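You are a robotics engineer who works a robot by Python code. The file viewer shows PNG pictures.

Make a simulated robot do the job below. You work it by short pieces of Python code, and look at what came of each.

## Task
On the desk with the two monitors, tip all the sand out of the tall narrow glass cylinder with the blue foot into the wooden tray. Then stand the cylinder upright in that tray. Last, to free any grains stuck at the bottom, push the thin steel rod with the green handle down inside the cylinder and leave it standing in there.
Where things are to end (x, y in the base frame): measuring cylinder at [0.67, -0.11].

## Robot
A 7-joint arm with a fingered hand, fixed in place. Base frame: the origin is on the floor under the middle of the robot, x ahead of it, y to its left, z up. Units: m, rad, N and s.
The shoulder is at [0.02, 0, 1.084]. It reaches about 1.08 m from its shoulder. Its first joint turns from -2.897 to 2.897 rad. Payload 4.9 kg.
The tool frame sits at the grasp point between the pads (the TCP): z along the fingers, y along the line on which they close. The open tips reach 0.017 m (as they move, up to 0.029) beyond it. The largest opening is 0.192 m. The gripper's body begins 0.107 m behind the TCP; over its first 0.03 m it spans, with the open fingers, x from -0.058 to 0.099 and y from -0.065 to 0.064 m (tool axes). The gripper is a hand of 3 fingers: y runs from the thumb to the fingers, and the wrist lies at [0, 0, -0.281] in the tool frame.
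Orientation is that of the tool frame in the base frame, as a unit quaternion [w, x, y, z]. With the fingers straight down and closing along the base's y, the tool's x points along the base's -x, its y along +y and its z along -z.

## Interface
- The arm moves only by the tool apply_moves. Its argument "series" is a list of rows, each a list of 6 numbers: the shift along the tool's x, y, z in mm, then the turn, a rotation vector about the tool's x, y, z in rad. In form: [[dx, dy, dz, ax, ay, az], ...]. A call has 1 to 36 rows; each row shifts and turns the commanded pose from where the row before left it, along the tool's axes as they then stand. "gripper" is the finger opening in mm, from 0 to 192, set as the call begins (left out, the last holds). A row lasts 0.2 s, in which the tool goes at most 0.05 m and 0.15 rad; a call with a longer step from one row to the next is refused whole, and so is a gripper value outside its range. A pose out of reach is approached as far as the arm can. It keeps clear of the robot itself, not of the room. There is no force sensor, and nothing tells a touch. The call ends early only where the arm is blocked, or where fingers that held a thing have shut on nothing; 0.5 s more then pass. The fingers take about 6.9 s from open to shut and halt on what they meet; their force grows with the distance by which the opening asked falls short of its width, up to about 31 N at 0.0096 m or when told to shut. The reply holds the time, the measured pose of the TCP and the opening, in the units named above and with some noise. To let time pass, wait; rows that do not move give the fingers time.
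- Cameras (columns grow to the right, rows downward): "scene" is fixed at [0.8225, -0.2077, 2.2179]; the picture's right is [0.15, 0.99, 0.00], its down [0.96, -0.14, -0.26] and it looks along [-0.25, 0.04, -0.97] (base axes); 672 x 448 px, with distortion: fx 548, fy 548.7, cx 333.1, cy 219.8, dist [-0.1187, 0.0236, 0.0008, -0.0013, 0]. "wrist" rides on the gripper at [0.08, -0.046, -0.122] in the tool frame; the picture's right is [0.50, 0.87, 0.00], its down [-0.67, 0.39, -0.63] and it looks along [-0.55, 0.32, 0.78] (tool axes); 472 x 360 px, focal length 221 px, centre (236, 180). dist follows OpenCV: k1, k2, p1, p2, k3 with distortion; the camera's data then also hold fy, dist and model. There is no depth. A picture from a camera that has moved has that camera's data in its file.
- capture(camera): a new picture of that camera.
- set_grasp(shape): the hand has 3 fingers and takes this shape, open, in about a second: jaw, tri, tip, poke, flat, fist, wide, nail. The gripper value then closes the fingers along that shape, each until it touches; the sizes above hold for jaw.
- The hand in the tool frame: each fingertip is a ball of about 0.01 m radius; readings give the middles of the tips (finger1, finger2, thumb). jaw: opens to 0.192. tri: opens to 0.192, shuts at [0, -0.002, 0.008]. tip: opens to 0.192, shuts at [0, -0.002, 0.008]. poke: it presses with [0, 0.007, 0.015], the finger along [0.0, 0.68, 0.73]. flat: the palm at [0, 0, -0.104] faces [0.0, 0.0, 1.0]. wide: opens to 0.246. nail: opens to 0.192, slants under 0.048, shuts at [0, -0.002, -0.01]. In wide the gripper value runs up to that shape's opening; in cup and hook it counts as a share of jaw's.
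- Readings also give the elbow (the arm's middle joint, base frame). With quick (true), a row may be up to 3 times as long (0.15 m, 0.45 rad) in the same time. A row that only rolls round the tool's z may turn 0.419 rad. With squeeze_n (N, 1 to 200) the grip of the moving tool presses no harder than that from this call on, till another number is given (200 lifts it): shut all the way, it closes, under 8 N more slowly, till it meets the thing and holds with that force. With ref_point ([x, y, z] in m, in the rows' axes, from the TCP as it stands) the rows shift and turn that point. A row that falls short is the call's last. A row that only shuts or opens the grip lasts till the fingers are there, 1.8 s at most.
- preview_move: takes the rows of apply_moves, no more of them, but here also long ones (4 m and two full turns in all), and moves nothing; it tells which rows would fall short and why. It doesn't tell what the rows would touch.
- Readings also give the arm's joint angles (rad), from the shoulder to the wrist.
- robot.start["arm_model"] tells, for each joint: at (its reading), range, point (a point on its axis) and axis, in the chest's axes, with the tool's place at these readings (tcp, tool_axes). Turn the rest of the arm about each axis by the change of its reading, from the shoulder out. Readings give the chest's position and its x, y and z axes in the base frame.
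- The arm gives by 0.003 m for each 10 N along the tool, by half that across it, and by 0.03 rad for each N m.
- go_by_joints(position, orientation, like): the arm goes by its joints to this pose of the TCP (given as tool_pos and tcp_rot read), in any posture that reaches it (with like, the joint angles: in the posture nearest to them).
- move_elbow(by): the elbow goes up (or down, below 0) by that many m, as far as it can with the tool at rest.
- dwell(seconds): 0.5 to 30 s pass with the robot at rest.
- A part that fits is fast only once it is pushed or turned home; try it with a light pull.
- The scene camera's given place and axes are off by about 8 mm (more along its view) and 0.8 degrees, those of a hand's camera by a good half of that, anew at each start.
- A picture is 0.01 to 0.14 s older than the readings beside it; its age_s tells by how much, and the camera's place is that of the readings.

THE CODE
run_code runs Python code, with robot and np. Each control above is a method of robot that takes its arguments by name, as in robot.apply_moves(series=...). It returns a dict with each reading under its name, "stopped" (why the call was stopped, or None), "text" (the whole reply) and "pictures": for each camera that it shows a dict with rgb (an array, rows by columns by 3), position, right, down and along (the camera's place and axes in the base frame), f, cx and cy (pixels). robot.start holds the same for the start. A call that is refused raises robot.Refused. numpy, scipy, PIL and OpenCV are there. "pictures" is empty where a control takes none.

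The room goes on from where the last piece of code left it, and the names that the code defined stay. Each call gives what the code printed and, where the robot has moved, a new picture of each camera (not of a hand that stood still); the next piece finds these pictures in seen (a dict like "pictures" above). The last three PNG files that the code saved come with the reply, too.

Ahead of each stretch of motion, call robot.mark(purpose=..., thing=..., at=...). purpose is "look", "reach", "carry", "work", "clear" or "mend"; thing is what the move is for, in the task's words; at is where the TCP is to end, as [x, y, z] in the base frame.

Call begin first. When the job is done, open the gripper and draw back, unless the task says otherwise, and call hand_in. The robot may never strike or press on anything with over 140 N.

Request:
begin()

```text
The code runs in /workdir/runs/start0.
t: 0.0
tool_pos: [0.4563, 0.0885, 1.2618]
tcp_rot: [-0.001, 0.0, 1.0, -0.001]
grip_width: 0.1918
shape: jaw
fingertips: [[0.0916, 0.0537, 0.0082], [-0.0916, 0.0532, 0.0082], [-0.0007, -0.1056, 0.0076]]
joint angles: [-0.354, -0.033, -0.003, 1.471, 0.0, 1.705, -1.218]
elbow: [0.0451, 0.0089, 1.4455]
chest position: [-0.0002, 0.0007, 1.0827]
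chest axes: [[1.0, 0.0004, 0.0], [-0.0004, 1.0, 0.0], [0.0, 0.0, 1.0]]
at 0 s; pictures: scene, wrist
```

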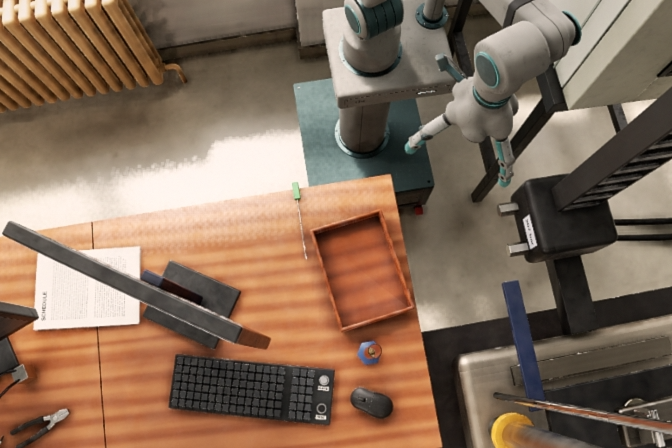

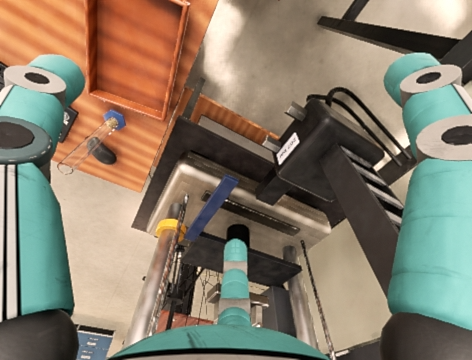

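```python
import cv2, pickle
from PIL import Image
print({k:v for k,v in robot.start.items() if k not in('pictures',)})
for k,p in robot.start['pictures'].items():
    print(k,{a:b for a,b in p.items() if a!='rgb'})
S0=robot.start['pictures']['scene'];W0=robot.start['pictures']['wrist']
def crop(p,x0,y0,x1,y1,s,name):
    im=p['rgb'] if isinstance(p,dict) else p
    c=cv2.resize(np.asarray(im,np.uint8)[y0:y1,x0:x1],None,fx=s,fy=s,interpolation=cv2.INTER_CUBIC)
    Image.fromarray(c).save(name)
crop(S0,270,160,450,430,4,'a.png')
crop(W0,30,0,230,200,5,'b.png')
crop(S0,0,0,672,448,2,'c.png')
```

```text
{'stopped': None, 'text': 't: 0.0\ntool_pos: [0.4563, 0.0885, 1.2618]\ntcp_rot: [-0.001, 0.0, 1.0, -0.001]\ngrip_width: 0.1918\nshape: jaw\nfingertips: [[0.0916, 0.0537, 0.0082], [-0.0916, 0.0532, 0.0082], [-0.0007, -0.1056, 0.0076]]\njoint angles: [-0.354, -0.033, -0.003, 1.471, 0.0, 1.705, -1.218]\nelbow: [0.0451, 0.0089, 1.4455]\nchest position: [-0.0002, 0.0007, 1.0827]\nchest axes: [[1.0, 0.0004, 0.0], [-0.0004, 1.0, 0.0], [0.0, 0.0, 1.0]]', 't': 0.0, 'tool_pos': [0.4563, 0.0885, 1.2618], 'tcp_rot': [-0.001, 0.0, 1.0, -0.001], 'grip_width': 0.1918, 'shape': 'jaw', 'fingertips': [[0.0916, 0.0537, 0.0082], [-0.0916, 0.0532, 0.0082], [-0.0007, -0.1056, 0.0076]], 'joint angles': [-0.354, -0.033, -0.003, 1.471, 0.0, 1.705, -1.218], 'elbow': [0.0451, 0.0089, 1.4455], 'chest position': [-0.0002, 0.0007, 1.0827], 'chest axes': [[1.0, 0.0004, 0.0], [-0.0004, 1.0, 0.0], [0.0, 0.0, 1.0]], 'arm_model': {'at': [-0.3536, -0.03264, -0.00332, 1.47149, 0.00017, 1.70606, -1.21754], 'range': [[-2.86234, 2.86234], [-1.46608, 2.05949], [-0.45379, 1.65806], [0.03491, 2.56563], [-2.86234, 2.86234], [-2.00713, 2.00713], [-3.00197, 3.00197]], 'point': [[0.02, 0.0, -0.1732], [0.02, 0.0, 0.0002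], [0.0144, -0.0021, 0.181], [0.0454, 0.0094, 0.3632], [0.1657, 0.0537, 0.4206], [0.4556, 0.088, 0.4593], [0.4556, 0.088, 0.3893]], 'axis': [[0.0, 0.0, -1.0], [-0.3462, 0.9381, 0.0], [-0.3462, 0.9381, 0.0], [-0.3462, 0.9381, 0.0], [0.9296, 0.3431, 0.1349], [-0.3463, 0.9381, 0.0001], [0.0, 0.0002, -1.0]], 'slides': [False, False, False, False, False, False, False], 'tcp': [0.4557, 0.0881, 0.1781], 'tool_axes': [[-1.0, -0.0003, 0.0], [-0.0003, 1.0, 0.0002], [0.0, 0.0002, -1.0]]}}
scene {'position': array([ 0.8225, -0.2077,  2.2179]), 'right': array([0.1495, 0.9888, 0.    ]), 'down': array([ 0.9554, -0.1445, -0.2574]), 'along': array([-0.2545,  0.0385, -0.9663]), 'f': 548.0, 'cx': 333.1, 'cy': 219.8, 'fy': 548.7, 'dist': array([-0.1187,  0.0236,  0.0008, -0.0013,  0.    ]), 'model': 'radial', 'age_s': 0.04}
wrist {'position': array([0.3739, 0.0407, 1.3845]), 'right': array([-0.501 ,  0.8655, -0.0012]), 'down': array([0.67  , 0.3887, 0.6324]), 'along': array([ 0.5478,  0.316 , -0.7746]), 'f': 220.8, 'cx': 236.0, 'cy': 180.0, 'age_s': 0.038}
at 0 s; pictures: a.png, b.png, c.png
```

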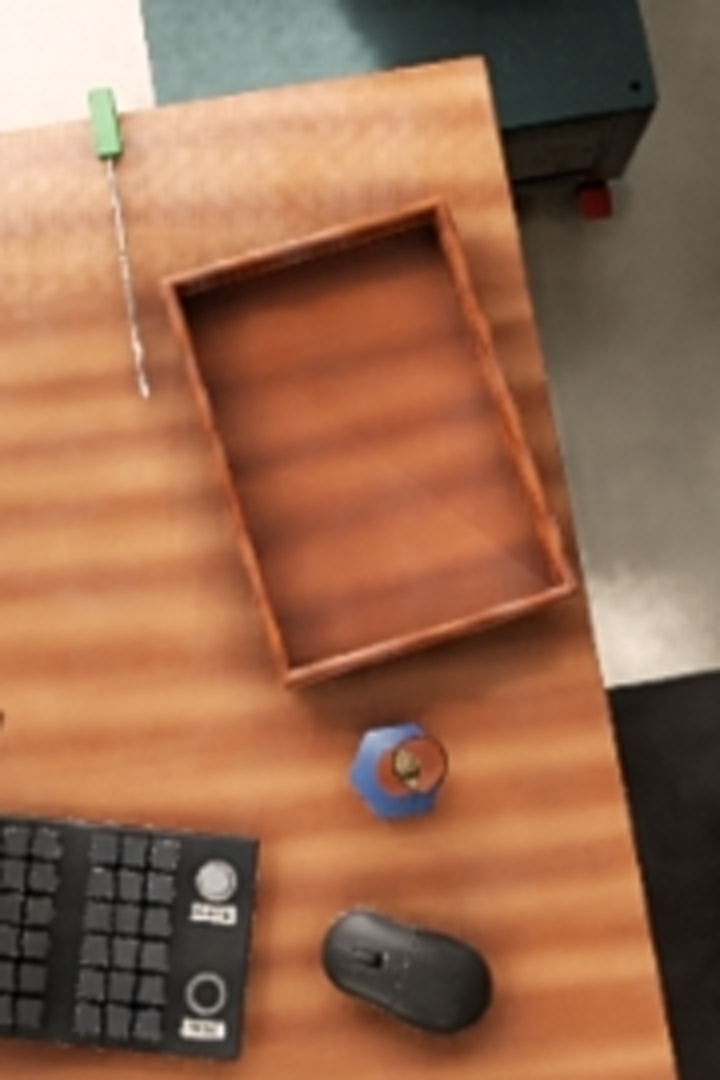

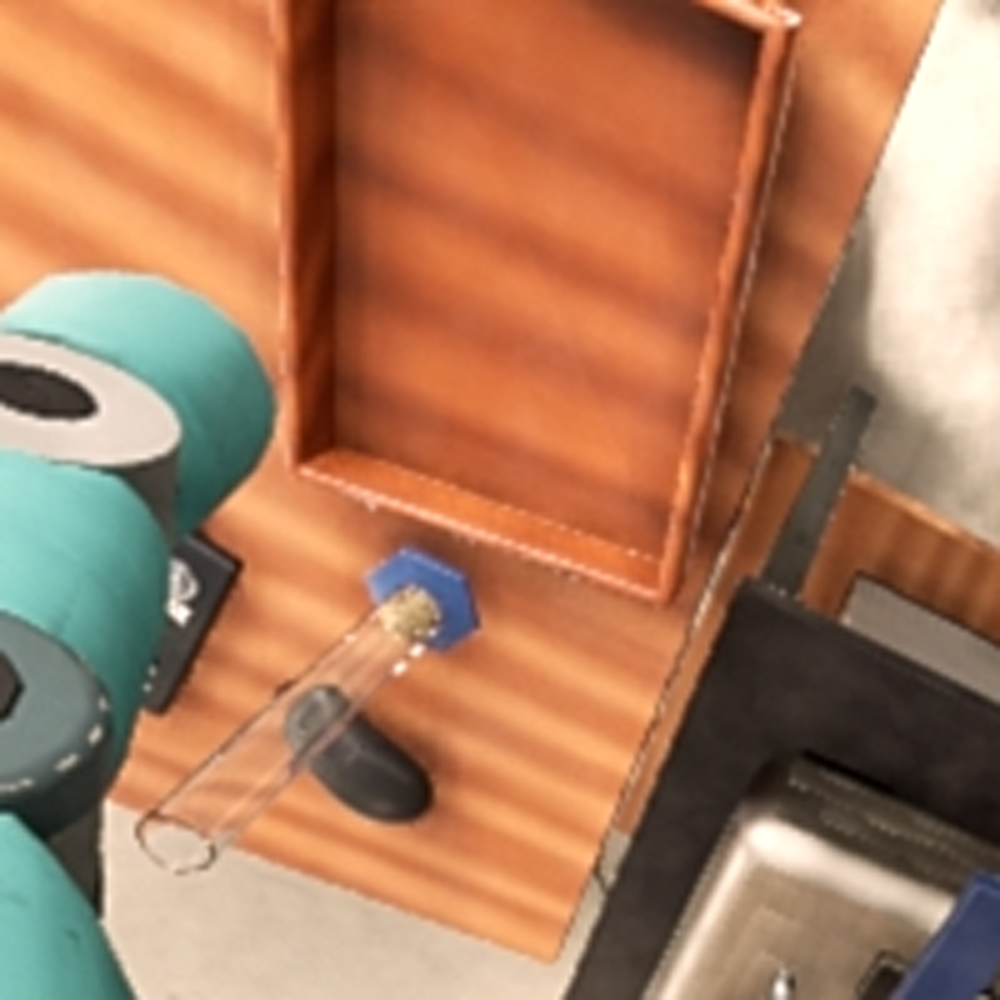

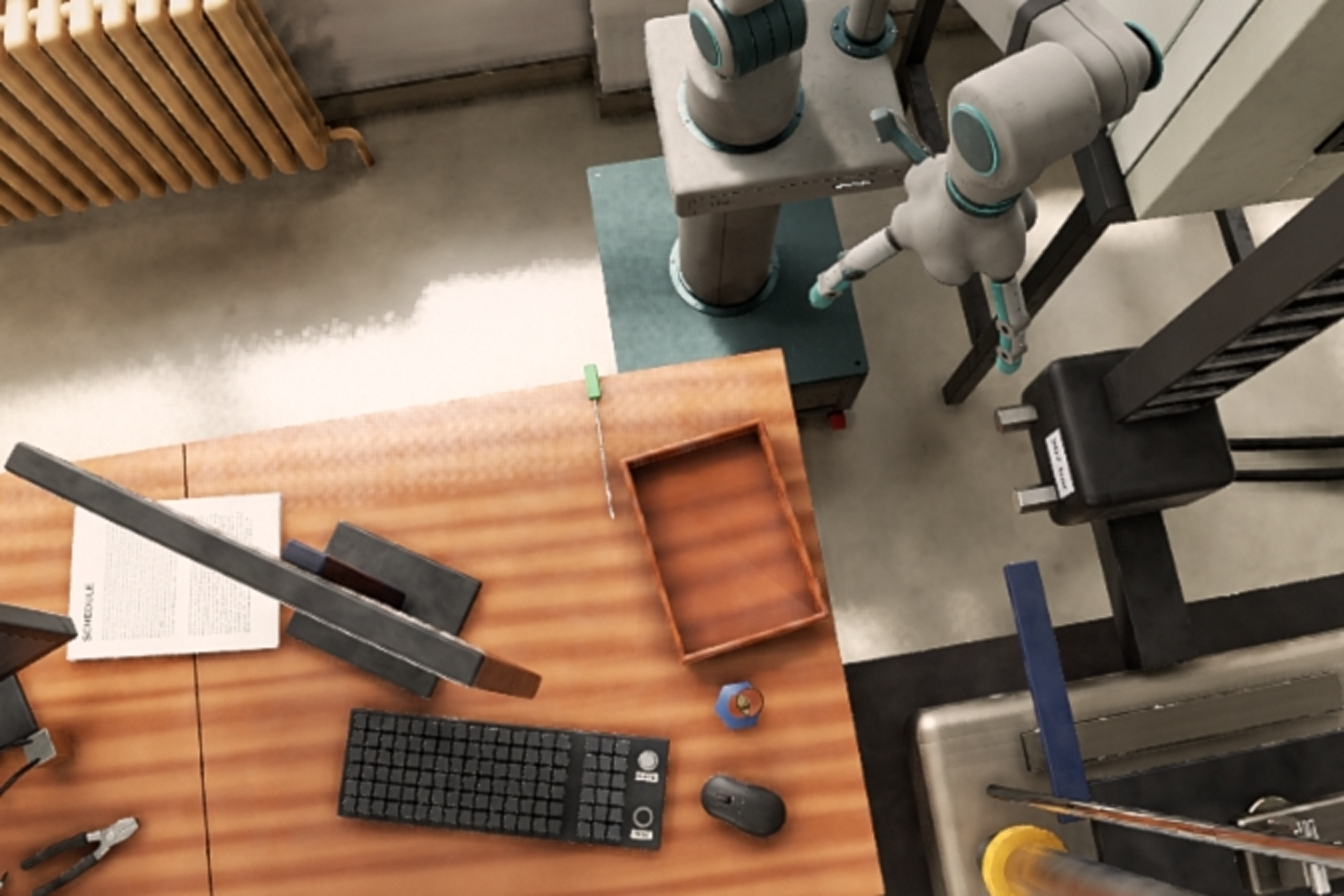

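```python
from scipy.spatial.transform import Rotation as Rot
from scipy.optimize import least_squares
np.set_printoptions(precision=4,suppress=True,linewidth=150)
def KD(p):
    K=np.array([[p['f'],0,p['cx']],[0,p.get('fy',p['f']),p['cy']],[0,0,1.]])
    return K,np.array(p.get('dist',np.zeros(5)),float)
def RC(p): return np.array([p['right'],p['down'],p['along']],float).T
def ray(p,u,v):
    K,D=KD(p)
    n=cv2.undistortPoints(np.array([[[u,v]]],float),K,D)[0,0]
    d=RC(p)@np.array([n[0],n[1],1.]);return np.array(p['position']),d/np.linalg.norm(d)
def proj(p,X):
    K,D=KD(p);X=np.atleast_2d(X).astype(float)
    Xc=(X-p['position'])@RC(p)
    return cv2.projectPoints(Xc,np.zeros(3),np.zeros(3),K,D)[0][:,0]
def onz(p,u,v,z):
    o,d=ray(p,u,v);return o+d*(z-o[2])/d[2]
def tri(obs):
    A=np.zeros((3,3));b=np.zeros(3);rs=[]
    for p,u,v in obs:
        o,d=ray(p,u,v);M=np.eye(3)-np.outer(d,d);A+=M;b+=M@o;rs.append((o,M))
    X=np.linalg.solve(A,b);return X,[float(np.linalg.norm(M@(X-o)).round(4)) for o,M in rs]
def cap(cam,n=8):
    ps=[robot.capture(camera=cam)['pictures'][cam] for _ in range(n)]
    p=dict(ps[-1]);p['rgb']=np.mean([q['rgb'] for q in ps],0).round().astype(np.uint8)
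    for k in('position','right','down','along'):p[k]=np.mean([q[k] for q in ps],0)
    return p
S0=cap('scene');W0=cap('wrist')
print({a:b for a,b in W0.items() if a!='rgb'})
s=lambda x,y:(S0,270+(x+.5)/4-.5,160+(y+.5)/4-.5)
w=lambda x,y:(W0,30+(x+.5)/5-.5,(y+.5)/5-.5)
for n,a,b in[('tray far-right',s(287,686),w(292,470)),('tray far left',s(574,590),w(672,603)),('tray near left',s(443,200),w(797,17)),('foot',s(396,772),w(424,598)),('top',s(419,764),w(176,842)),('mouse',s(406,971),w(358,754)),('kb corner',s(258,840),w(243,561))]:
    print(n,*tri([a,b]))
crop(S0,350,332,394,372,20,'a.png')
crop(W0,50,100,135,185,11,'b.png')
crop(S0,280,175,325,265,11,'c.png')
```

```text
{'position': array([0.3739, 0.0407, 1.3845]), 'right': array([-0.501 ,  0.8655, -0.0012]), 'down': array([0.67  , 0.3887, 0.6324]), 'along': array([ 0.5478,  0.316 , -0.7746]), 'f': 220.8, 'cx': 236.0, 'cy': 180.0, 'age_s': 0.038}
tray far-right [ 0.7353 -0.1854  0.8023] [0.0133, 0.0133]
tray far left [0.7065 0.0073 0.7995] [0.0118, 0.0118]
tray near left [ 0.4341 -0.0311  0.8049] [0.0119, 0.0119]
foot [ 0.7998 -0.1234  0.7623] [0.0132, 0.0132]
top [ 0.8012 -0.1253  1.0061] [0.0117, 0.0117]
mouse [ 0.9248 -0.1372  0.7718] [0.0122, 0.0122]
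kb corner [ 0.8279 -0.2182  0.7648] [0.0134, 0.0134]
at 0 s; pictures: a.png, b.png, c.png
```

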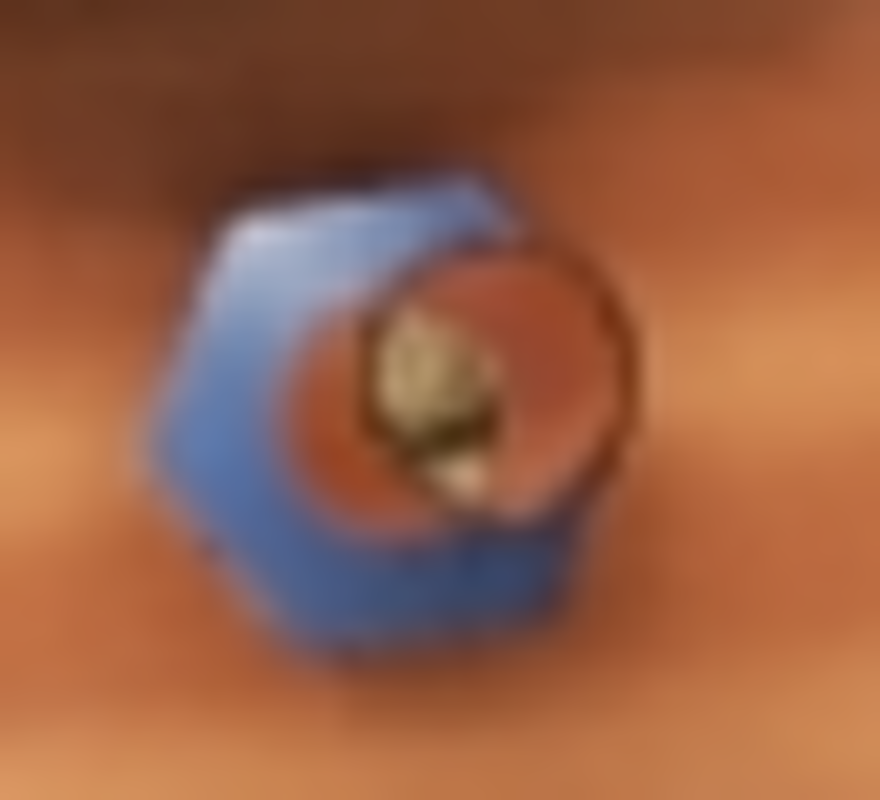

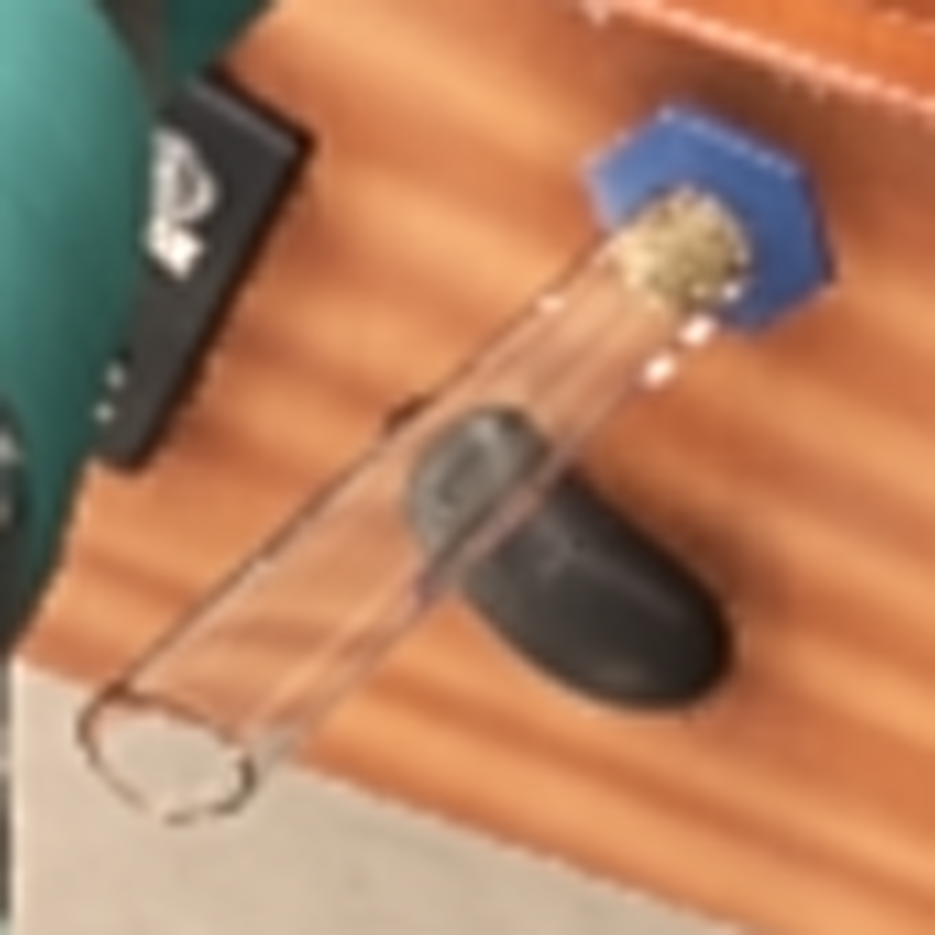

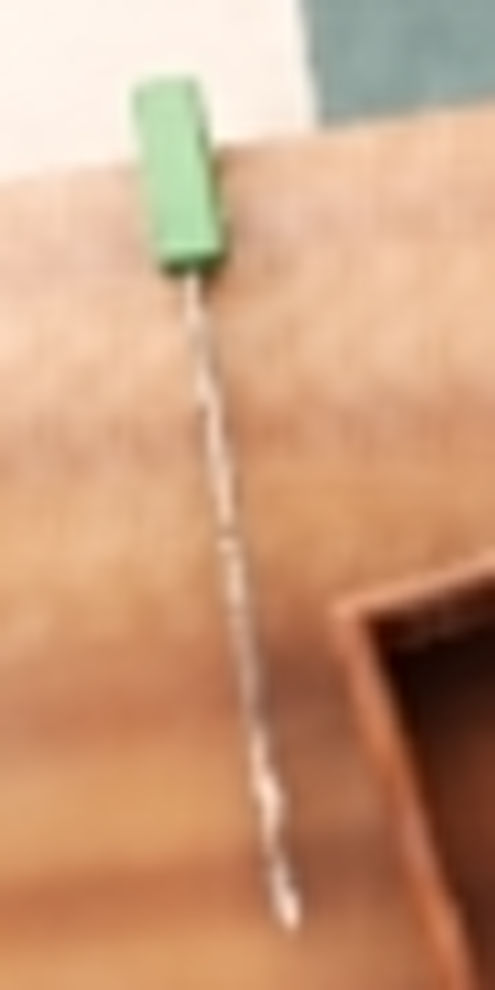

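```python
def Rq(q): return Rot.from_quat([q[1],q[2],q[3],q[0]]).as_matrix()
st=robot.start
P0=np.array(st['tool_pos']);R0=Rq(st['tcp_rot'])
tips=P0+np.array(st['fingertips'])@R0.T
print(proj(S0,tips),proj(W0,tips))
print('cam in tool',R0.T@(W0['position']-P0),R0.T@RC(W0))
def show(p,x0,y0,x1,y1,s,name,pts=(),lines=(),grid=0,gain=1):
    im=p['rgb'] if isinstance(p,dict) else p
    c=cv2.resize(np.asarray(im,np.uint8)[y0:y1,x0:x1],None,fx=s,fy=s,interpolation=cv2.INTER_CUBIC)
    c=np.clip(c.astype(float)*gain,0,255).astype(np.uint8).copy()
    f=lambda q:(int(round((q[0]-x0+.5)*s-.5)),int(round((q[1]-y0+.5)*s-.5)))
    for q in pts: cv2.drawMarker(c,f(q),(255,0,255),cv2.MARKER_CROSS,12,1)
    for L in lines:
        for a,b in zip(L[:-1],L[1:]): cv2.line(c,f(a),f(b),(0,255,0),1,cv2.LINE_AA)
    Image.fromarray(c).save(name)
show(S0,390,40,540,200,7,'a.png',pts=list(proj(S0,tips))+list(proj(S0,W0['position'])))
show(W0,0,0,472,360,3,'b.png',pts=proj(W0,tips))
for n,uv in dict(h_end=(294.8,181.9),h_front=(297,198.2),tip=(306,259),edge=(320,185.5),corner=(391,174)).items(): print(n,onz(S0,*uv,0.76))
for n,a,b in[('bluebar',(510,281),(230,177)),('yellow',(512,435),(170,228)),('label',(529,231),(288,148)),('peg1',(498,209),(292,104)),('peg2',(508,250),(267,139))]:
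    print(n,*tri([(S0,*a),(W0,*b)]))
```

```text
[[474.1268  97.7831]
 [495.3765 185.3627]
 [403.8616 151.6171]] [[395.3059  94.916 ]
 [236.379  250.2976]
 [ 78.1632  95.3542]]
cam in tool [ 0.0826 -0.048  -0.1224] [[ 0.501  -0.6687 -0.5493]
 [ 0.8655  0.3874  0.3175]
 [ 0.0005 -0.6345  0.7729]]
h_end [ 0.3137 -0.2395  0.76  ]
h_front [ 0.362  -0.2397  0.76  ]
tip [ 0.5359 -0.2384  0.76  ]
edge [ 0.3348 -0.171   0.76  ]
corner [0.3308 0.032  0.76  ]
bluebar [0.6973 0.2237 0.9305] [0.0155, 0.0155]
yellow [1.0491 0.1686 0.8797] [0.0152, 0.0152]
label [0.5738 0.3319 0.8625] [0.0108, 0.0108]
peg1 [0.4866 0.2896 0.7945] [0.0095, 0.0095]
peg2 [0.6035 0.2875 0.8053] [0.009, 0.009]
at 0 s; pictures: a.png, b.png
```

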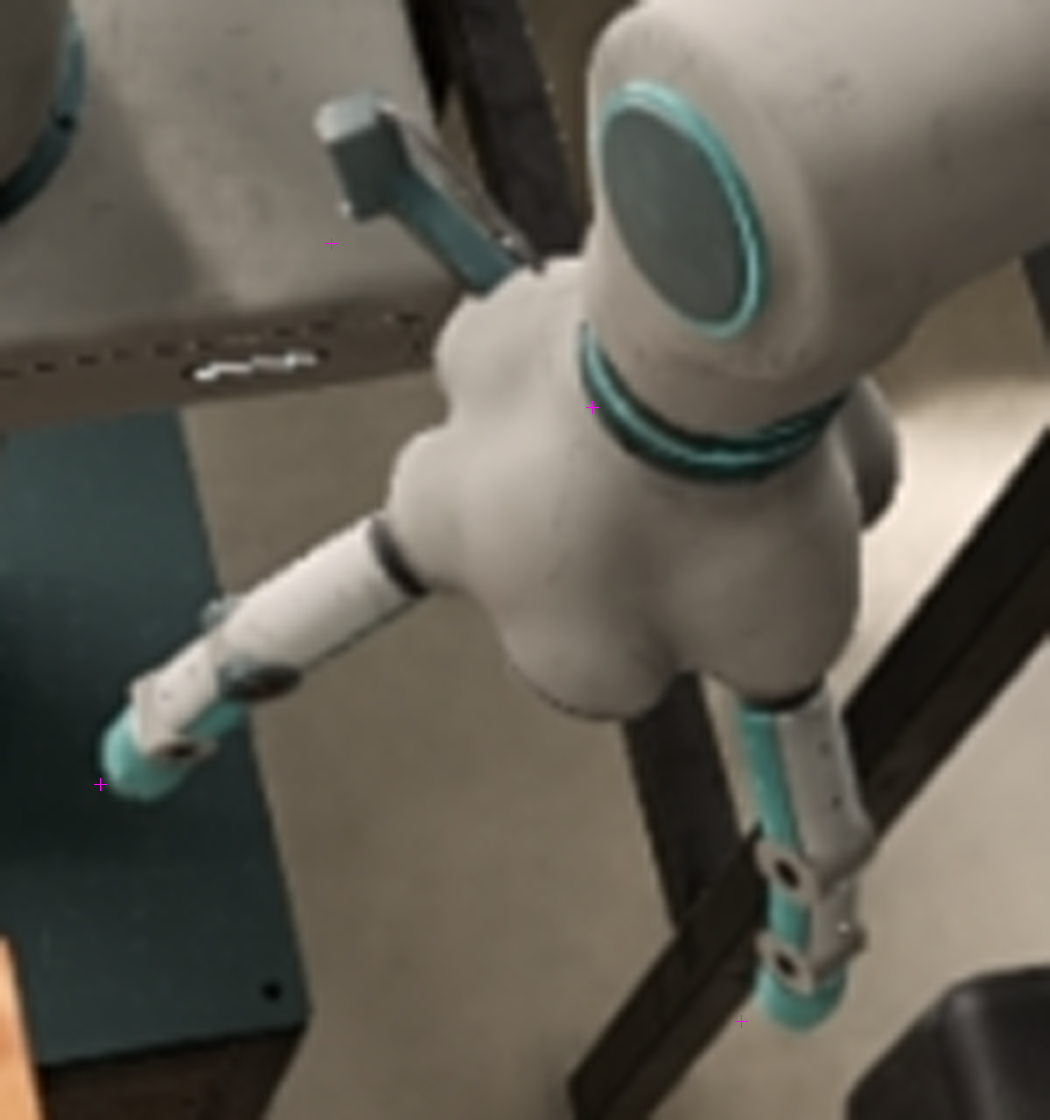

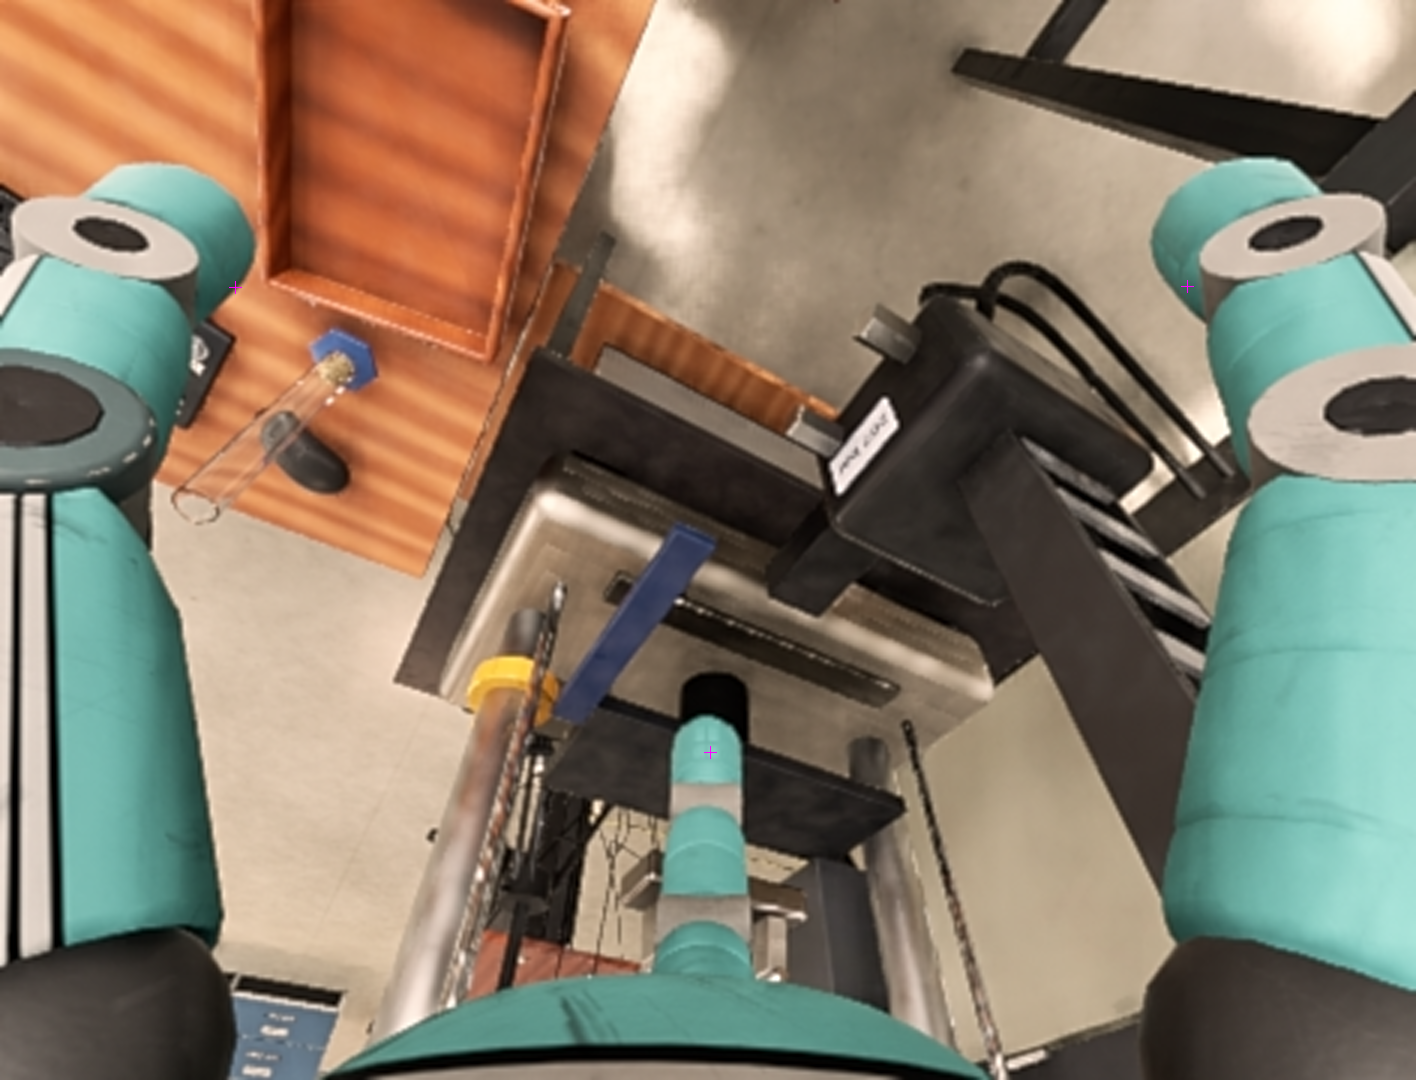

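```python
AM=st['arm_model'];QA=np.array(AM['at']);QR=np.array(AM['range']);CH=np.array([0,0,1.0836])
def fk(q,allp=False):
    R=np.eye(3);t=np.zeros(3);ps=[]
    for i in range(7):
        a=np.array(AM['axis'][i]);a=a/np.linalg.norm(a);p=np.array(AM['point'][i])
        ps.append(R@p+t+CH)
        Ri=Rot.from_rotvec(a*(q[i]-QA[i])).as_matrix()
        t=t+R@(p-Ri@p);R=R@Ri
    P=R@np.array(AM['tcp'])+t+CH;Rt=R@Rot.from_matrix(np.array(AM['tool_axes']).T).as_matrix()
    return (P,Rt,np.array(ps)) if allp else (P,Rt)
def rv(R): return Rot.from_matrix(R).as_rotvec()
def RV(v): return Rot.from_rotvec(v).as_matrix()
def ik(P,R,q0):
    def f(q):
        p,r=fk(q);return np.r_[(p-P)*10,rv(r@R.T)*3,0.02*(q-q0)]
    s=least_squares(f,np.clip(q0,QR[:,0]+1e-4,QR[:,1]-1e-4),bounds=(QR[:,0],QR[:,1]))
    return s.x,np.linalg.norm(s.fun[:3])/10,np.linalg.norm(s.fun[3:6])/3
D=np.deg2rad
RH=np.array([[0,0,1.],[0,-1,0],[1,0,0]]) # tool x up, z ahead
def ori(az,pitch,roll): return RV([0,0,D(az)])@RV([0,D(pitch),0])@RH@RV([0,0,D(roll)])
def azp(P): return np.rad2deg(np.arctan2(P[1],P[0]-.02)+np.arcsin(0.0682/np.hypot(P[0]-.02,P[1])))
CP,CR=fk(QA)
print(CP,CR,rv(ori(azp(CP),90,-180+azp(CP))@CR.T),azp(CP))
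def rows(path,P=None,R=None):
    P=CP if P is None else P;R=CR if R is None else R;out=[]
    for p,r in path:
        out.append([float(x) for x in np.r_[R.T@(np.array(p)-P)*1000,rv(R.T@r)]]);P,R=np.array(p),r
    return out
def chk(path,q0,every=3):
    rw=np.array(rows(path));print(len(rw),'rows; max step',np.linalg.norm(rw[:,:3],axis=1).max().round(1),np.linalg.norm(rw[:,3:],axis=1).max().round(3))
    q=np.array(q0)
    for i,(p,r) in enumerate(path):
        q,e1,e2=ik(np.array(p),r,q)
        if i%every==every-1 or i==len(path)-1 or e1>1e-3 or e2>5e-3: print(i,np.round(p,3),q.round(2),round(e1,4),round(e2,3))
    return q
from scipy.interpolate import PchipInterpolator as PC, CubicSpline
r0=-180+azp(CP)
keys=np.array([[*CP,90,r0],[0.48,-0.03,1.16,80,-95],[0.58,-0.10,1.02,48,-32],[0.69,-0.118,0.915,6,0]])
ks=[0,11,23,33];sp=PC(ks,keys)
path1=[]
for i in range(1,34):
    k=sp(i);path1.append((k[:3],ori(azp(k[:3]),k[3],k[4])))
chk(path1,QA)
print(robot.preview_move(series=rows(path1))['text'])
```

```text
[0.4557 0.0881 1.2617] [[-1.     -0.0003 -0.    ]
 [-0.0003  1.      0.0002]
 [-0.      0.0002 -1.    ]] [-0.0002 -0.     -0.0003] 20.25671164591011
33 rows; max step 16.6 0.136
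2 [0.458 0.05  1.236] [-0.27 -0.09  0.02  1.56 -0.    1.62 -0.9 ] 0.0 0.0
5 [0.464 0.016 1.209] [-0.19 -0.14  0.05  1.65 -0.    1.51 -0.59] 0.0 0.0
8 [ 0.473 -0.013  1.18 ] [-0.12 -0.18  0.09  1.73 -0.    1.38 -0.28] 0.0 0.0
11 [ 0.484 -0.038  1.149] [-0.07 -0.22  0.12  1.81 -0.    1.23  0.01] 0.0 0.0
14 [ 0.504 -0.059  1.115] [-0.02 -0.26  0.17  1.89 -0.    1.03  0.31] 0.0 0.0
17 [ 0.53  -0.078  1.079] [ 0.02 -0.28  0.23  1.98 -0.    0.76  0.6 ] 0.0 0.0
20 [ 0.56  -0.093  1.043] [ 0.05 -0.28  0.3   2.05 -0.    0.46  0.86] 0.0 0.0
23 [ 0.59  -0.103  1.009] [ 0.06 -0.26  0.39  2.1  -0.    0.12  1.08] 0.0 0.0
26 [ 0.621 -0.11   0.977] [ 0.07 -0.17  0.49  2.1   0.   -0.27  1.27] 0.0 0.0
29 [ 0.654 -0.116  0.945] [ 0.07 -0.01  0.63  2.01  0.   -0.7   1.43] 0.0 0.0
32 [ 0.69  -0.118  0.915] [ 0.07  0.24  0.75  1.8   0.   -1.11  1.57] 0.0 0.0
every row is in reach
fingertips at the last pose, as now bent (base frame): [[0.704, -0.172, 1.005], [0.685, -0.171, 0.824], [0.706, -0.013, 0.914]]
at 0 s; pictures: scene, wrist
```

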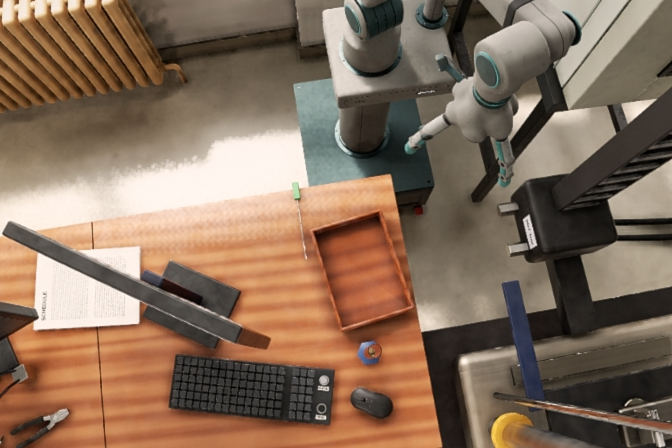

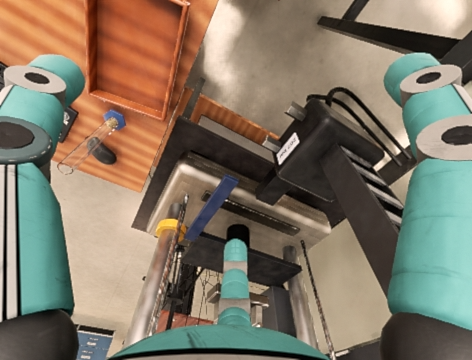

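```python
LOG=[]
def rec(r,name=None):
    global Q,LAST
    LAST=r;Q=np.array(r['joint angles'])
    pics=dict(r['pictures'])
    for c in('scene','wrist'):
        if c not in pics: pics[c]=robot.capture(camera=c)['pictures'][c]
    e=dict(name=name,P=np.array(r['tool_pos']),R=Rq(r['tcp_rot']),q=Q,S=pics['scene'],W=pics['wrist'],tips=np.array(r['fingertips']),CP=CP.copy(),CR=CR.copy(),g=r['grip_width'])
    LOG.append(e)
    p,R=fk(Q)
    print(len(LOG)-1,name,'stopped:',r['stopped'],'t',r['t'],'P',e['P'],'err',e['P']-CP,rv(e['R']@CR.T),'fk err',p-CP,rv(R@CR.T),'\n q',Q,'grip',r['grip_width'],r['fingertips'])
    return e
def go(path,name=None,**kw):
    global CP,CR
    r=robot.apply_moves(series=rows(path),**kw)
    CP,CR=np.array(path[-1][0],float),path[-1][1]
    if r['stopped']: print(r['text'])
    return rec(r,name)
rec(st,'start')
robot.mark(purpose='reach',thing='glass cylinder with the blue foot',at=[0.80,-0.125,0.895])
e=go(path1[:12],'in1',gripper=110)
show(e['W'],0,0,472,360,3,'a.png')
```

```text
0 start stopped: None t 0.0 P [0.4563 0.0885 1.2618] err [0.0006 0.0004 0.0001] [-0.0022  0.002  -0.0003] fk err [0.0003 0.0002 0.0002] [ 0.0004 -0.0016  0.0008] 
 q [-0.354 -0.033 -0.003  1.471  0.     1.705 -1.218] grip 0.1918 [[0.0916, 0.0537, 0.0082], [-0.0916, 0.0532, 0.0082], [-0.0007, -0.1056, 0.0076]]
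1 in1 stopped: None t 2.9 P [ 0.4853 -0.0379  1.1498] err [ 0.0011 -0.0004  0.0004] [ 0.0022  0.0011 -0.    ] fk err [-0.0005 -0.0004  0.0001] [ 0.0042  0.0015 -0.0005] 
 q [-0.063 -0.227  0.134  1.801  0.005  1.234  0.007] grip 0.1098 [[0.0554, 0.0324, 0.0082], [-0.0564, 0.0317, 0.0082], [0.0001, -0.0646, 0.0081]]
at 3 s; pictures: scene, wrist, a.png
```

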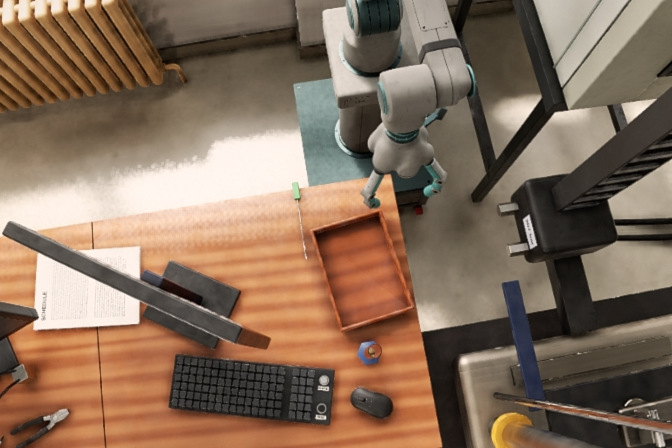

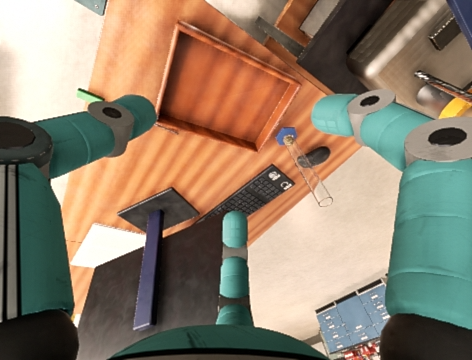

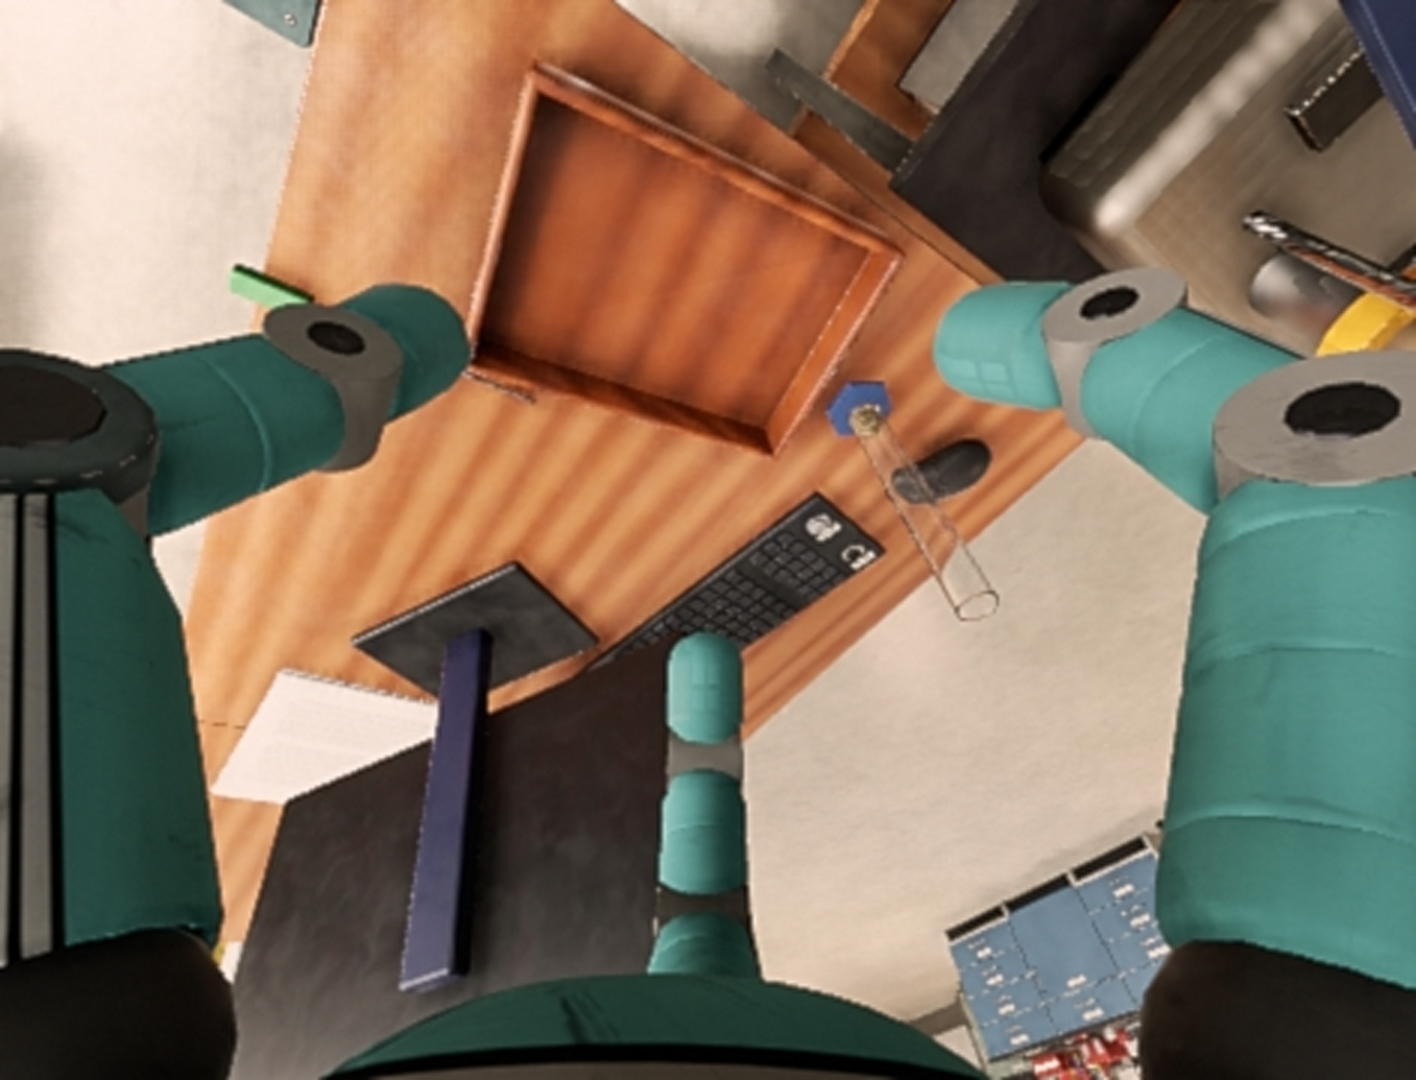

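```python
e=go(path1[12:22],'in2',gripper=100)
show(e['W'],0,0,472,360,3,'a.png')
show(e['S'],290,130,450,330,6,'b.png',pts=proj(e['S'],e['P']+e['tips']@e['R'].T))
```

```text
2 in2 stopped: None t 5.4 P [ 0.571  -0.0972  1.0304] err [ 0.0007 -0.0003 -0.0008] [ 0.0001  0.0026 -0.0028] fk err [ 0.001  -0.0006  0.0002] [ 0.0008 -0.001  -0.0053] 
 q [ 0.051 -0.288  0.347  2.059 -0.01   0.347  0.955] grip 0.0995 [[0.0511, 0.0304, 0.0074], [-0.0515, 0.03, 0.0068], [-0.0008, -0.0603, 0.0076]]
at 5 s; pictures: scene, wrist, a.png, b.png
```

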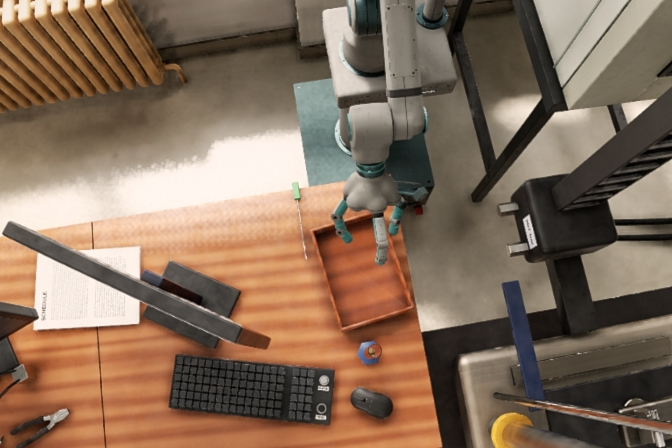

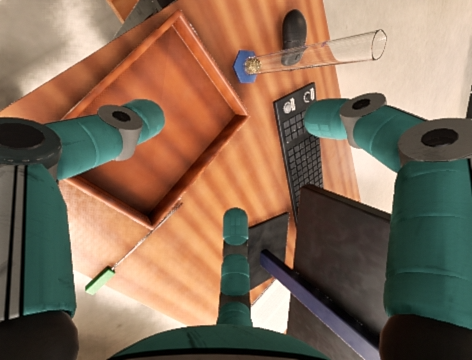

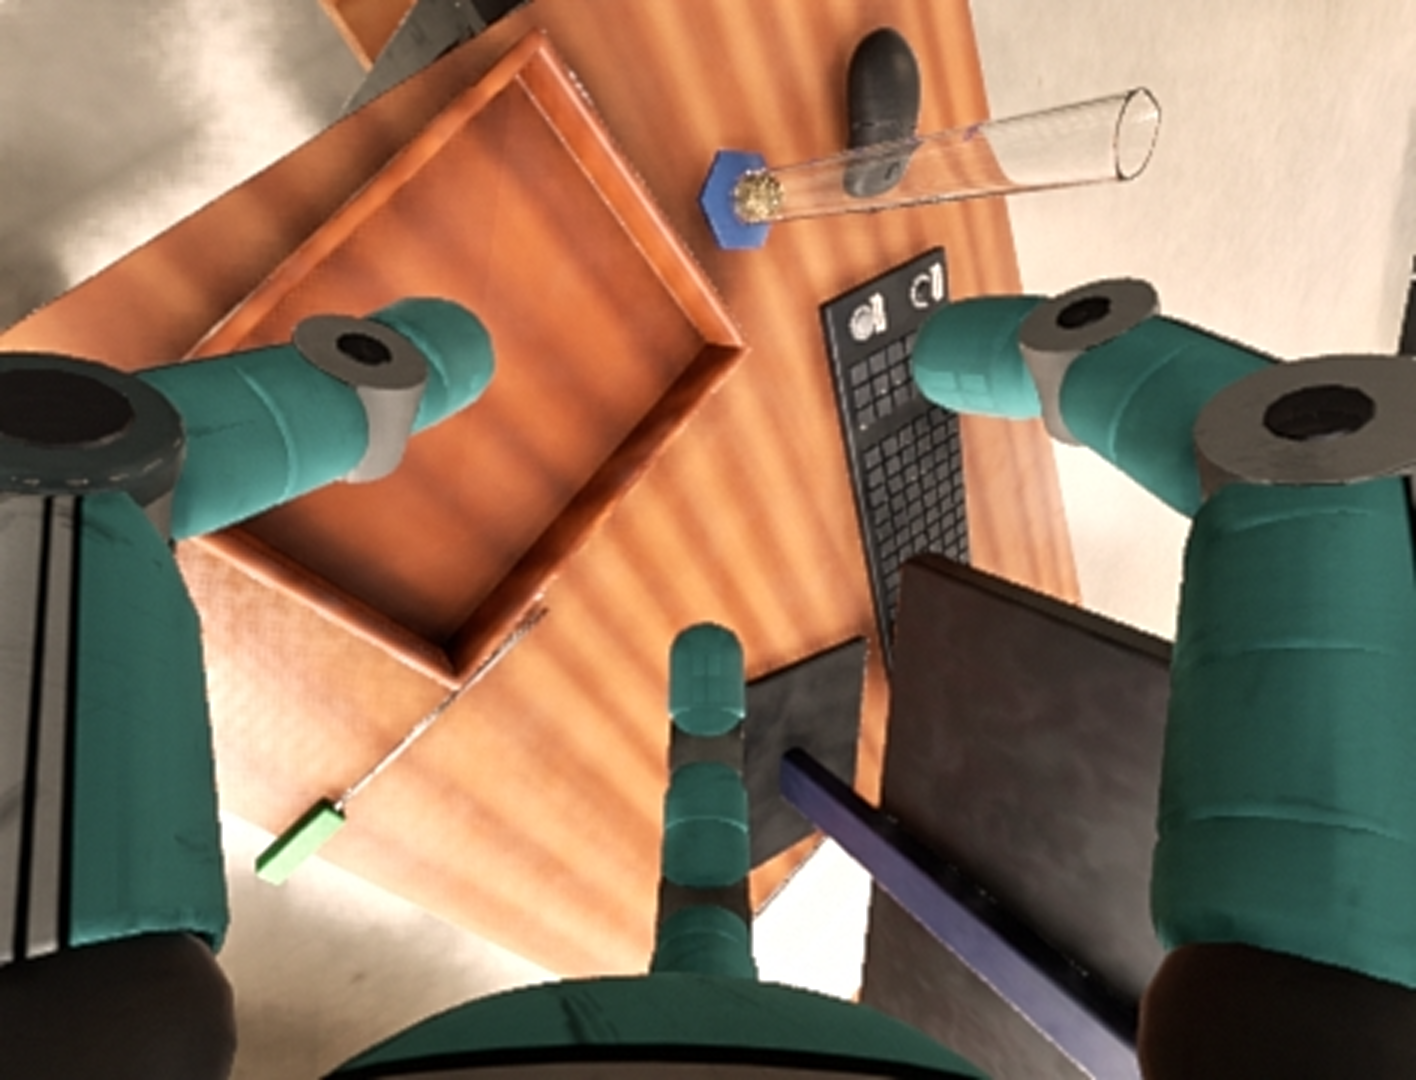

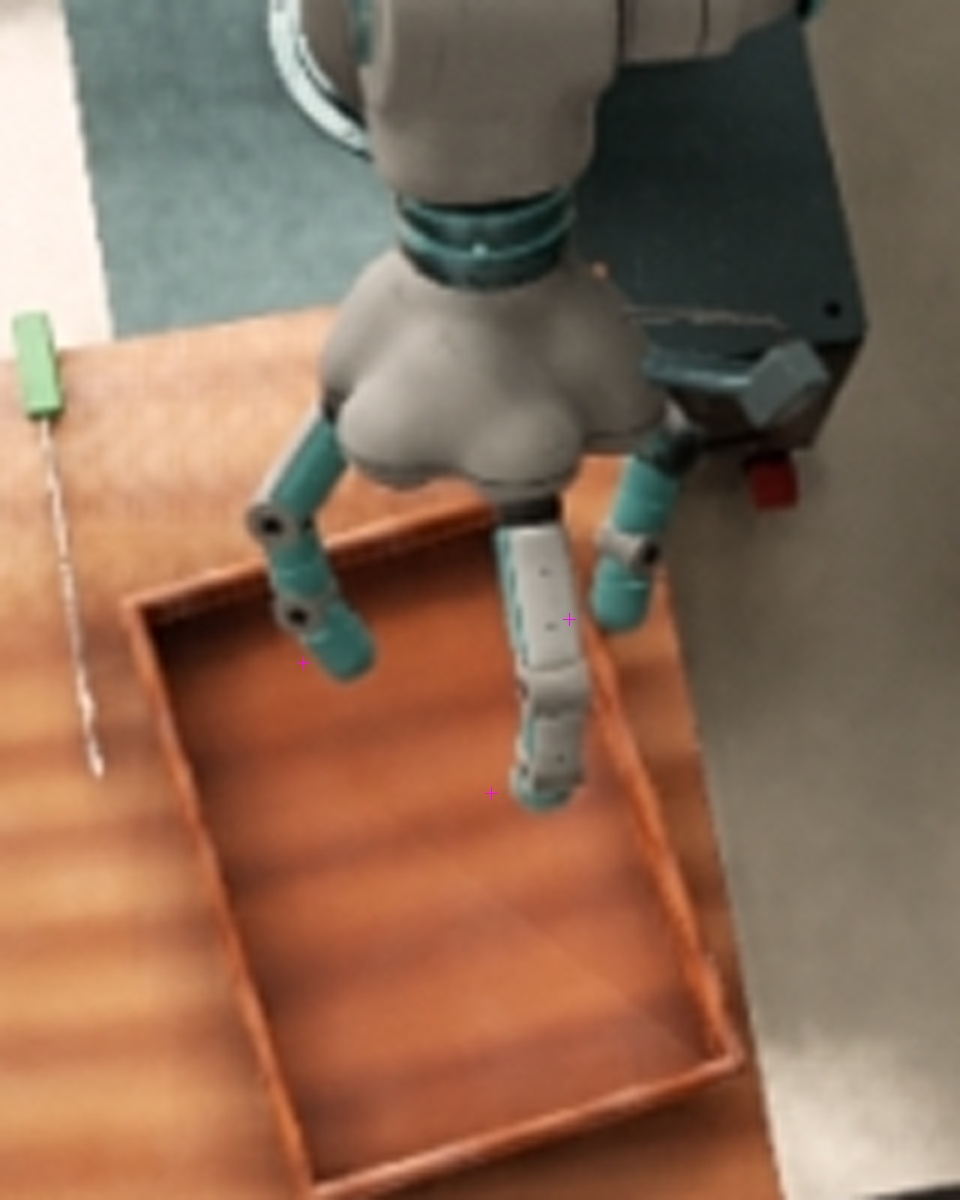

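```python
t3=lambda x,y:((x+.5)/3-.5,(y+.5)/3-.5)
t2=lambda x,y:((x+.5)/2-.5,(y+.5)/2-.5)
OBS={'S':dict(FR=(341.4,331.1),FL=(413.3,307.3),NL=(380.6,209.5),NR=(310.2,229.6),kA=(334.2,369.6),kB=(329.5,424.3),M1=t2(482,581),M2=t2(340,521),M3=t2(430,697),p1=t2(281,492),mat=(421.8,331.5),tip=(306,259),top=(374.5,350.7),foot=(368.9,352.4)),
0:dict(FR=(88,93.6),FL=(164,120.2),NL=(189.6,2.6),kA=(78.2,111.8),kB=(61.6,142.4),top=(64.8,168),foot=(114.3,119.2)),
1:dict(NL=t3(534,62),FL=t3(906,254),FR=t3(775,457),kA=t3(817,492),kB=t3(887,551),M1=t3(517,562),M2=t3(353,639),M3=t3(600,640),p1=t3(283,669),top=t3(976,604),foot=t3(858,408),tip=t3(535,400)),
2:dict(FL=t3(541,30),FR=t3(750,348),NR=t3(458,688),kA=t3(821,305),kB=t3(943,246),M3=t3(865,636),top=t3(1137,134),foot=t3(738,200),tip=t3(548,608))}
del OBS['S']['mat']
def img(k): return S0 if k=='S' else LOG[k]['W']
def montage(k,name,h=12,s=12,n=5):
    tiles=[]
    im=cv2.copyMakeBorder(np.asarray(img(k)['rgb'],np.uint8),30,30,30,30,cv2.BORDER_CONSTANT)
    for nm,(u,v) in OBS[k].items():
        M=np.array([[1/s,0,u+30-h],[0,1/s,v+30-h]])
        c=cv2.warpAffine(im,M,(2*h*s,2*h*s),flags=cv2.INTER_CUBIC|cv2.WARP_INVERSE_MAP)
        c=(255*(c/255.)**0.75).astype(np.uint8)
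        cv2.drawMarker(c,(h*s,h*s),(0,255,0),cv2.MARKER_CROSS,24,1);cv2.putText(c,nm,(4,18),0,.7,(0,0,255),2);c[:2]=0;c[:,:2]=0;tiles.append(c)
    while len(tiles)%n: tiles.append(tiles[0]*0)
    Image.fromarray(np.vstack([np.hstack(tiles[i:i+n]) for i in range(0,len(tiles),n)])).save(name)
montage('S','a.png');montage(1,'b.png');montage(2,'c.png',h=18,s=8)
```

```text
at 5 s; pictures: a.png, b.png, c.png
```

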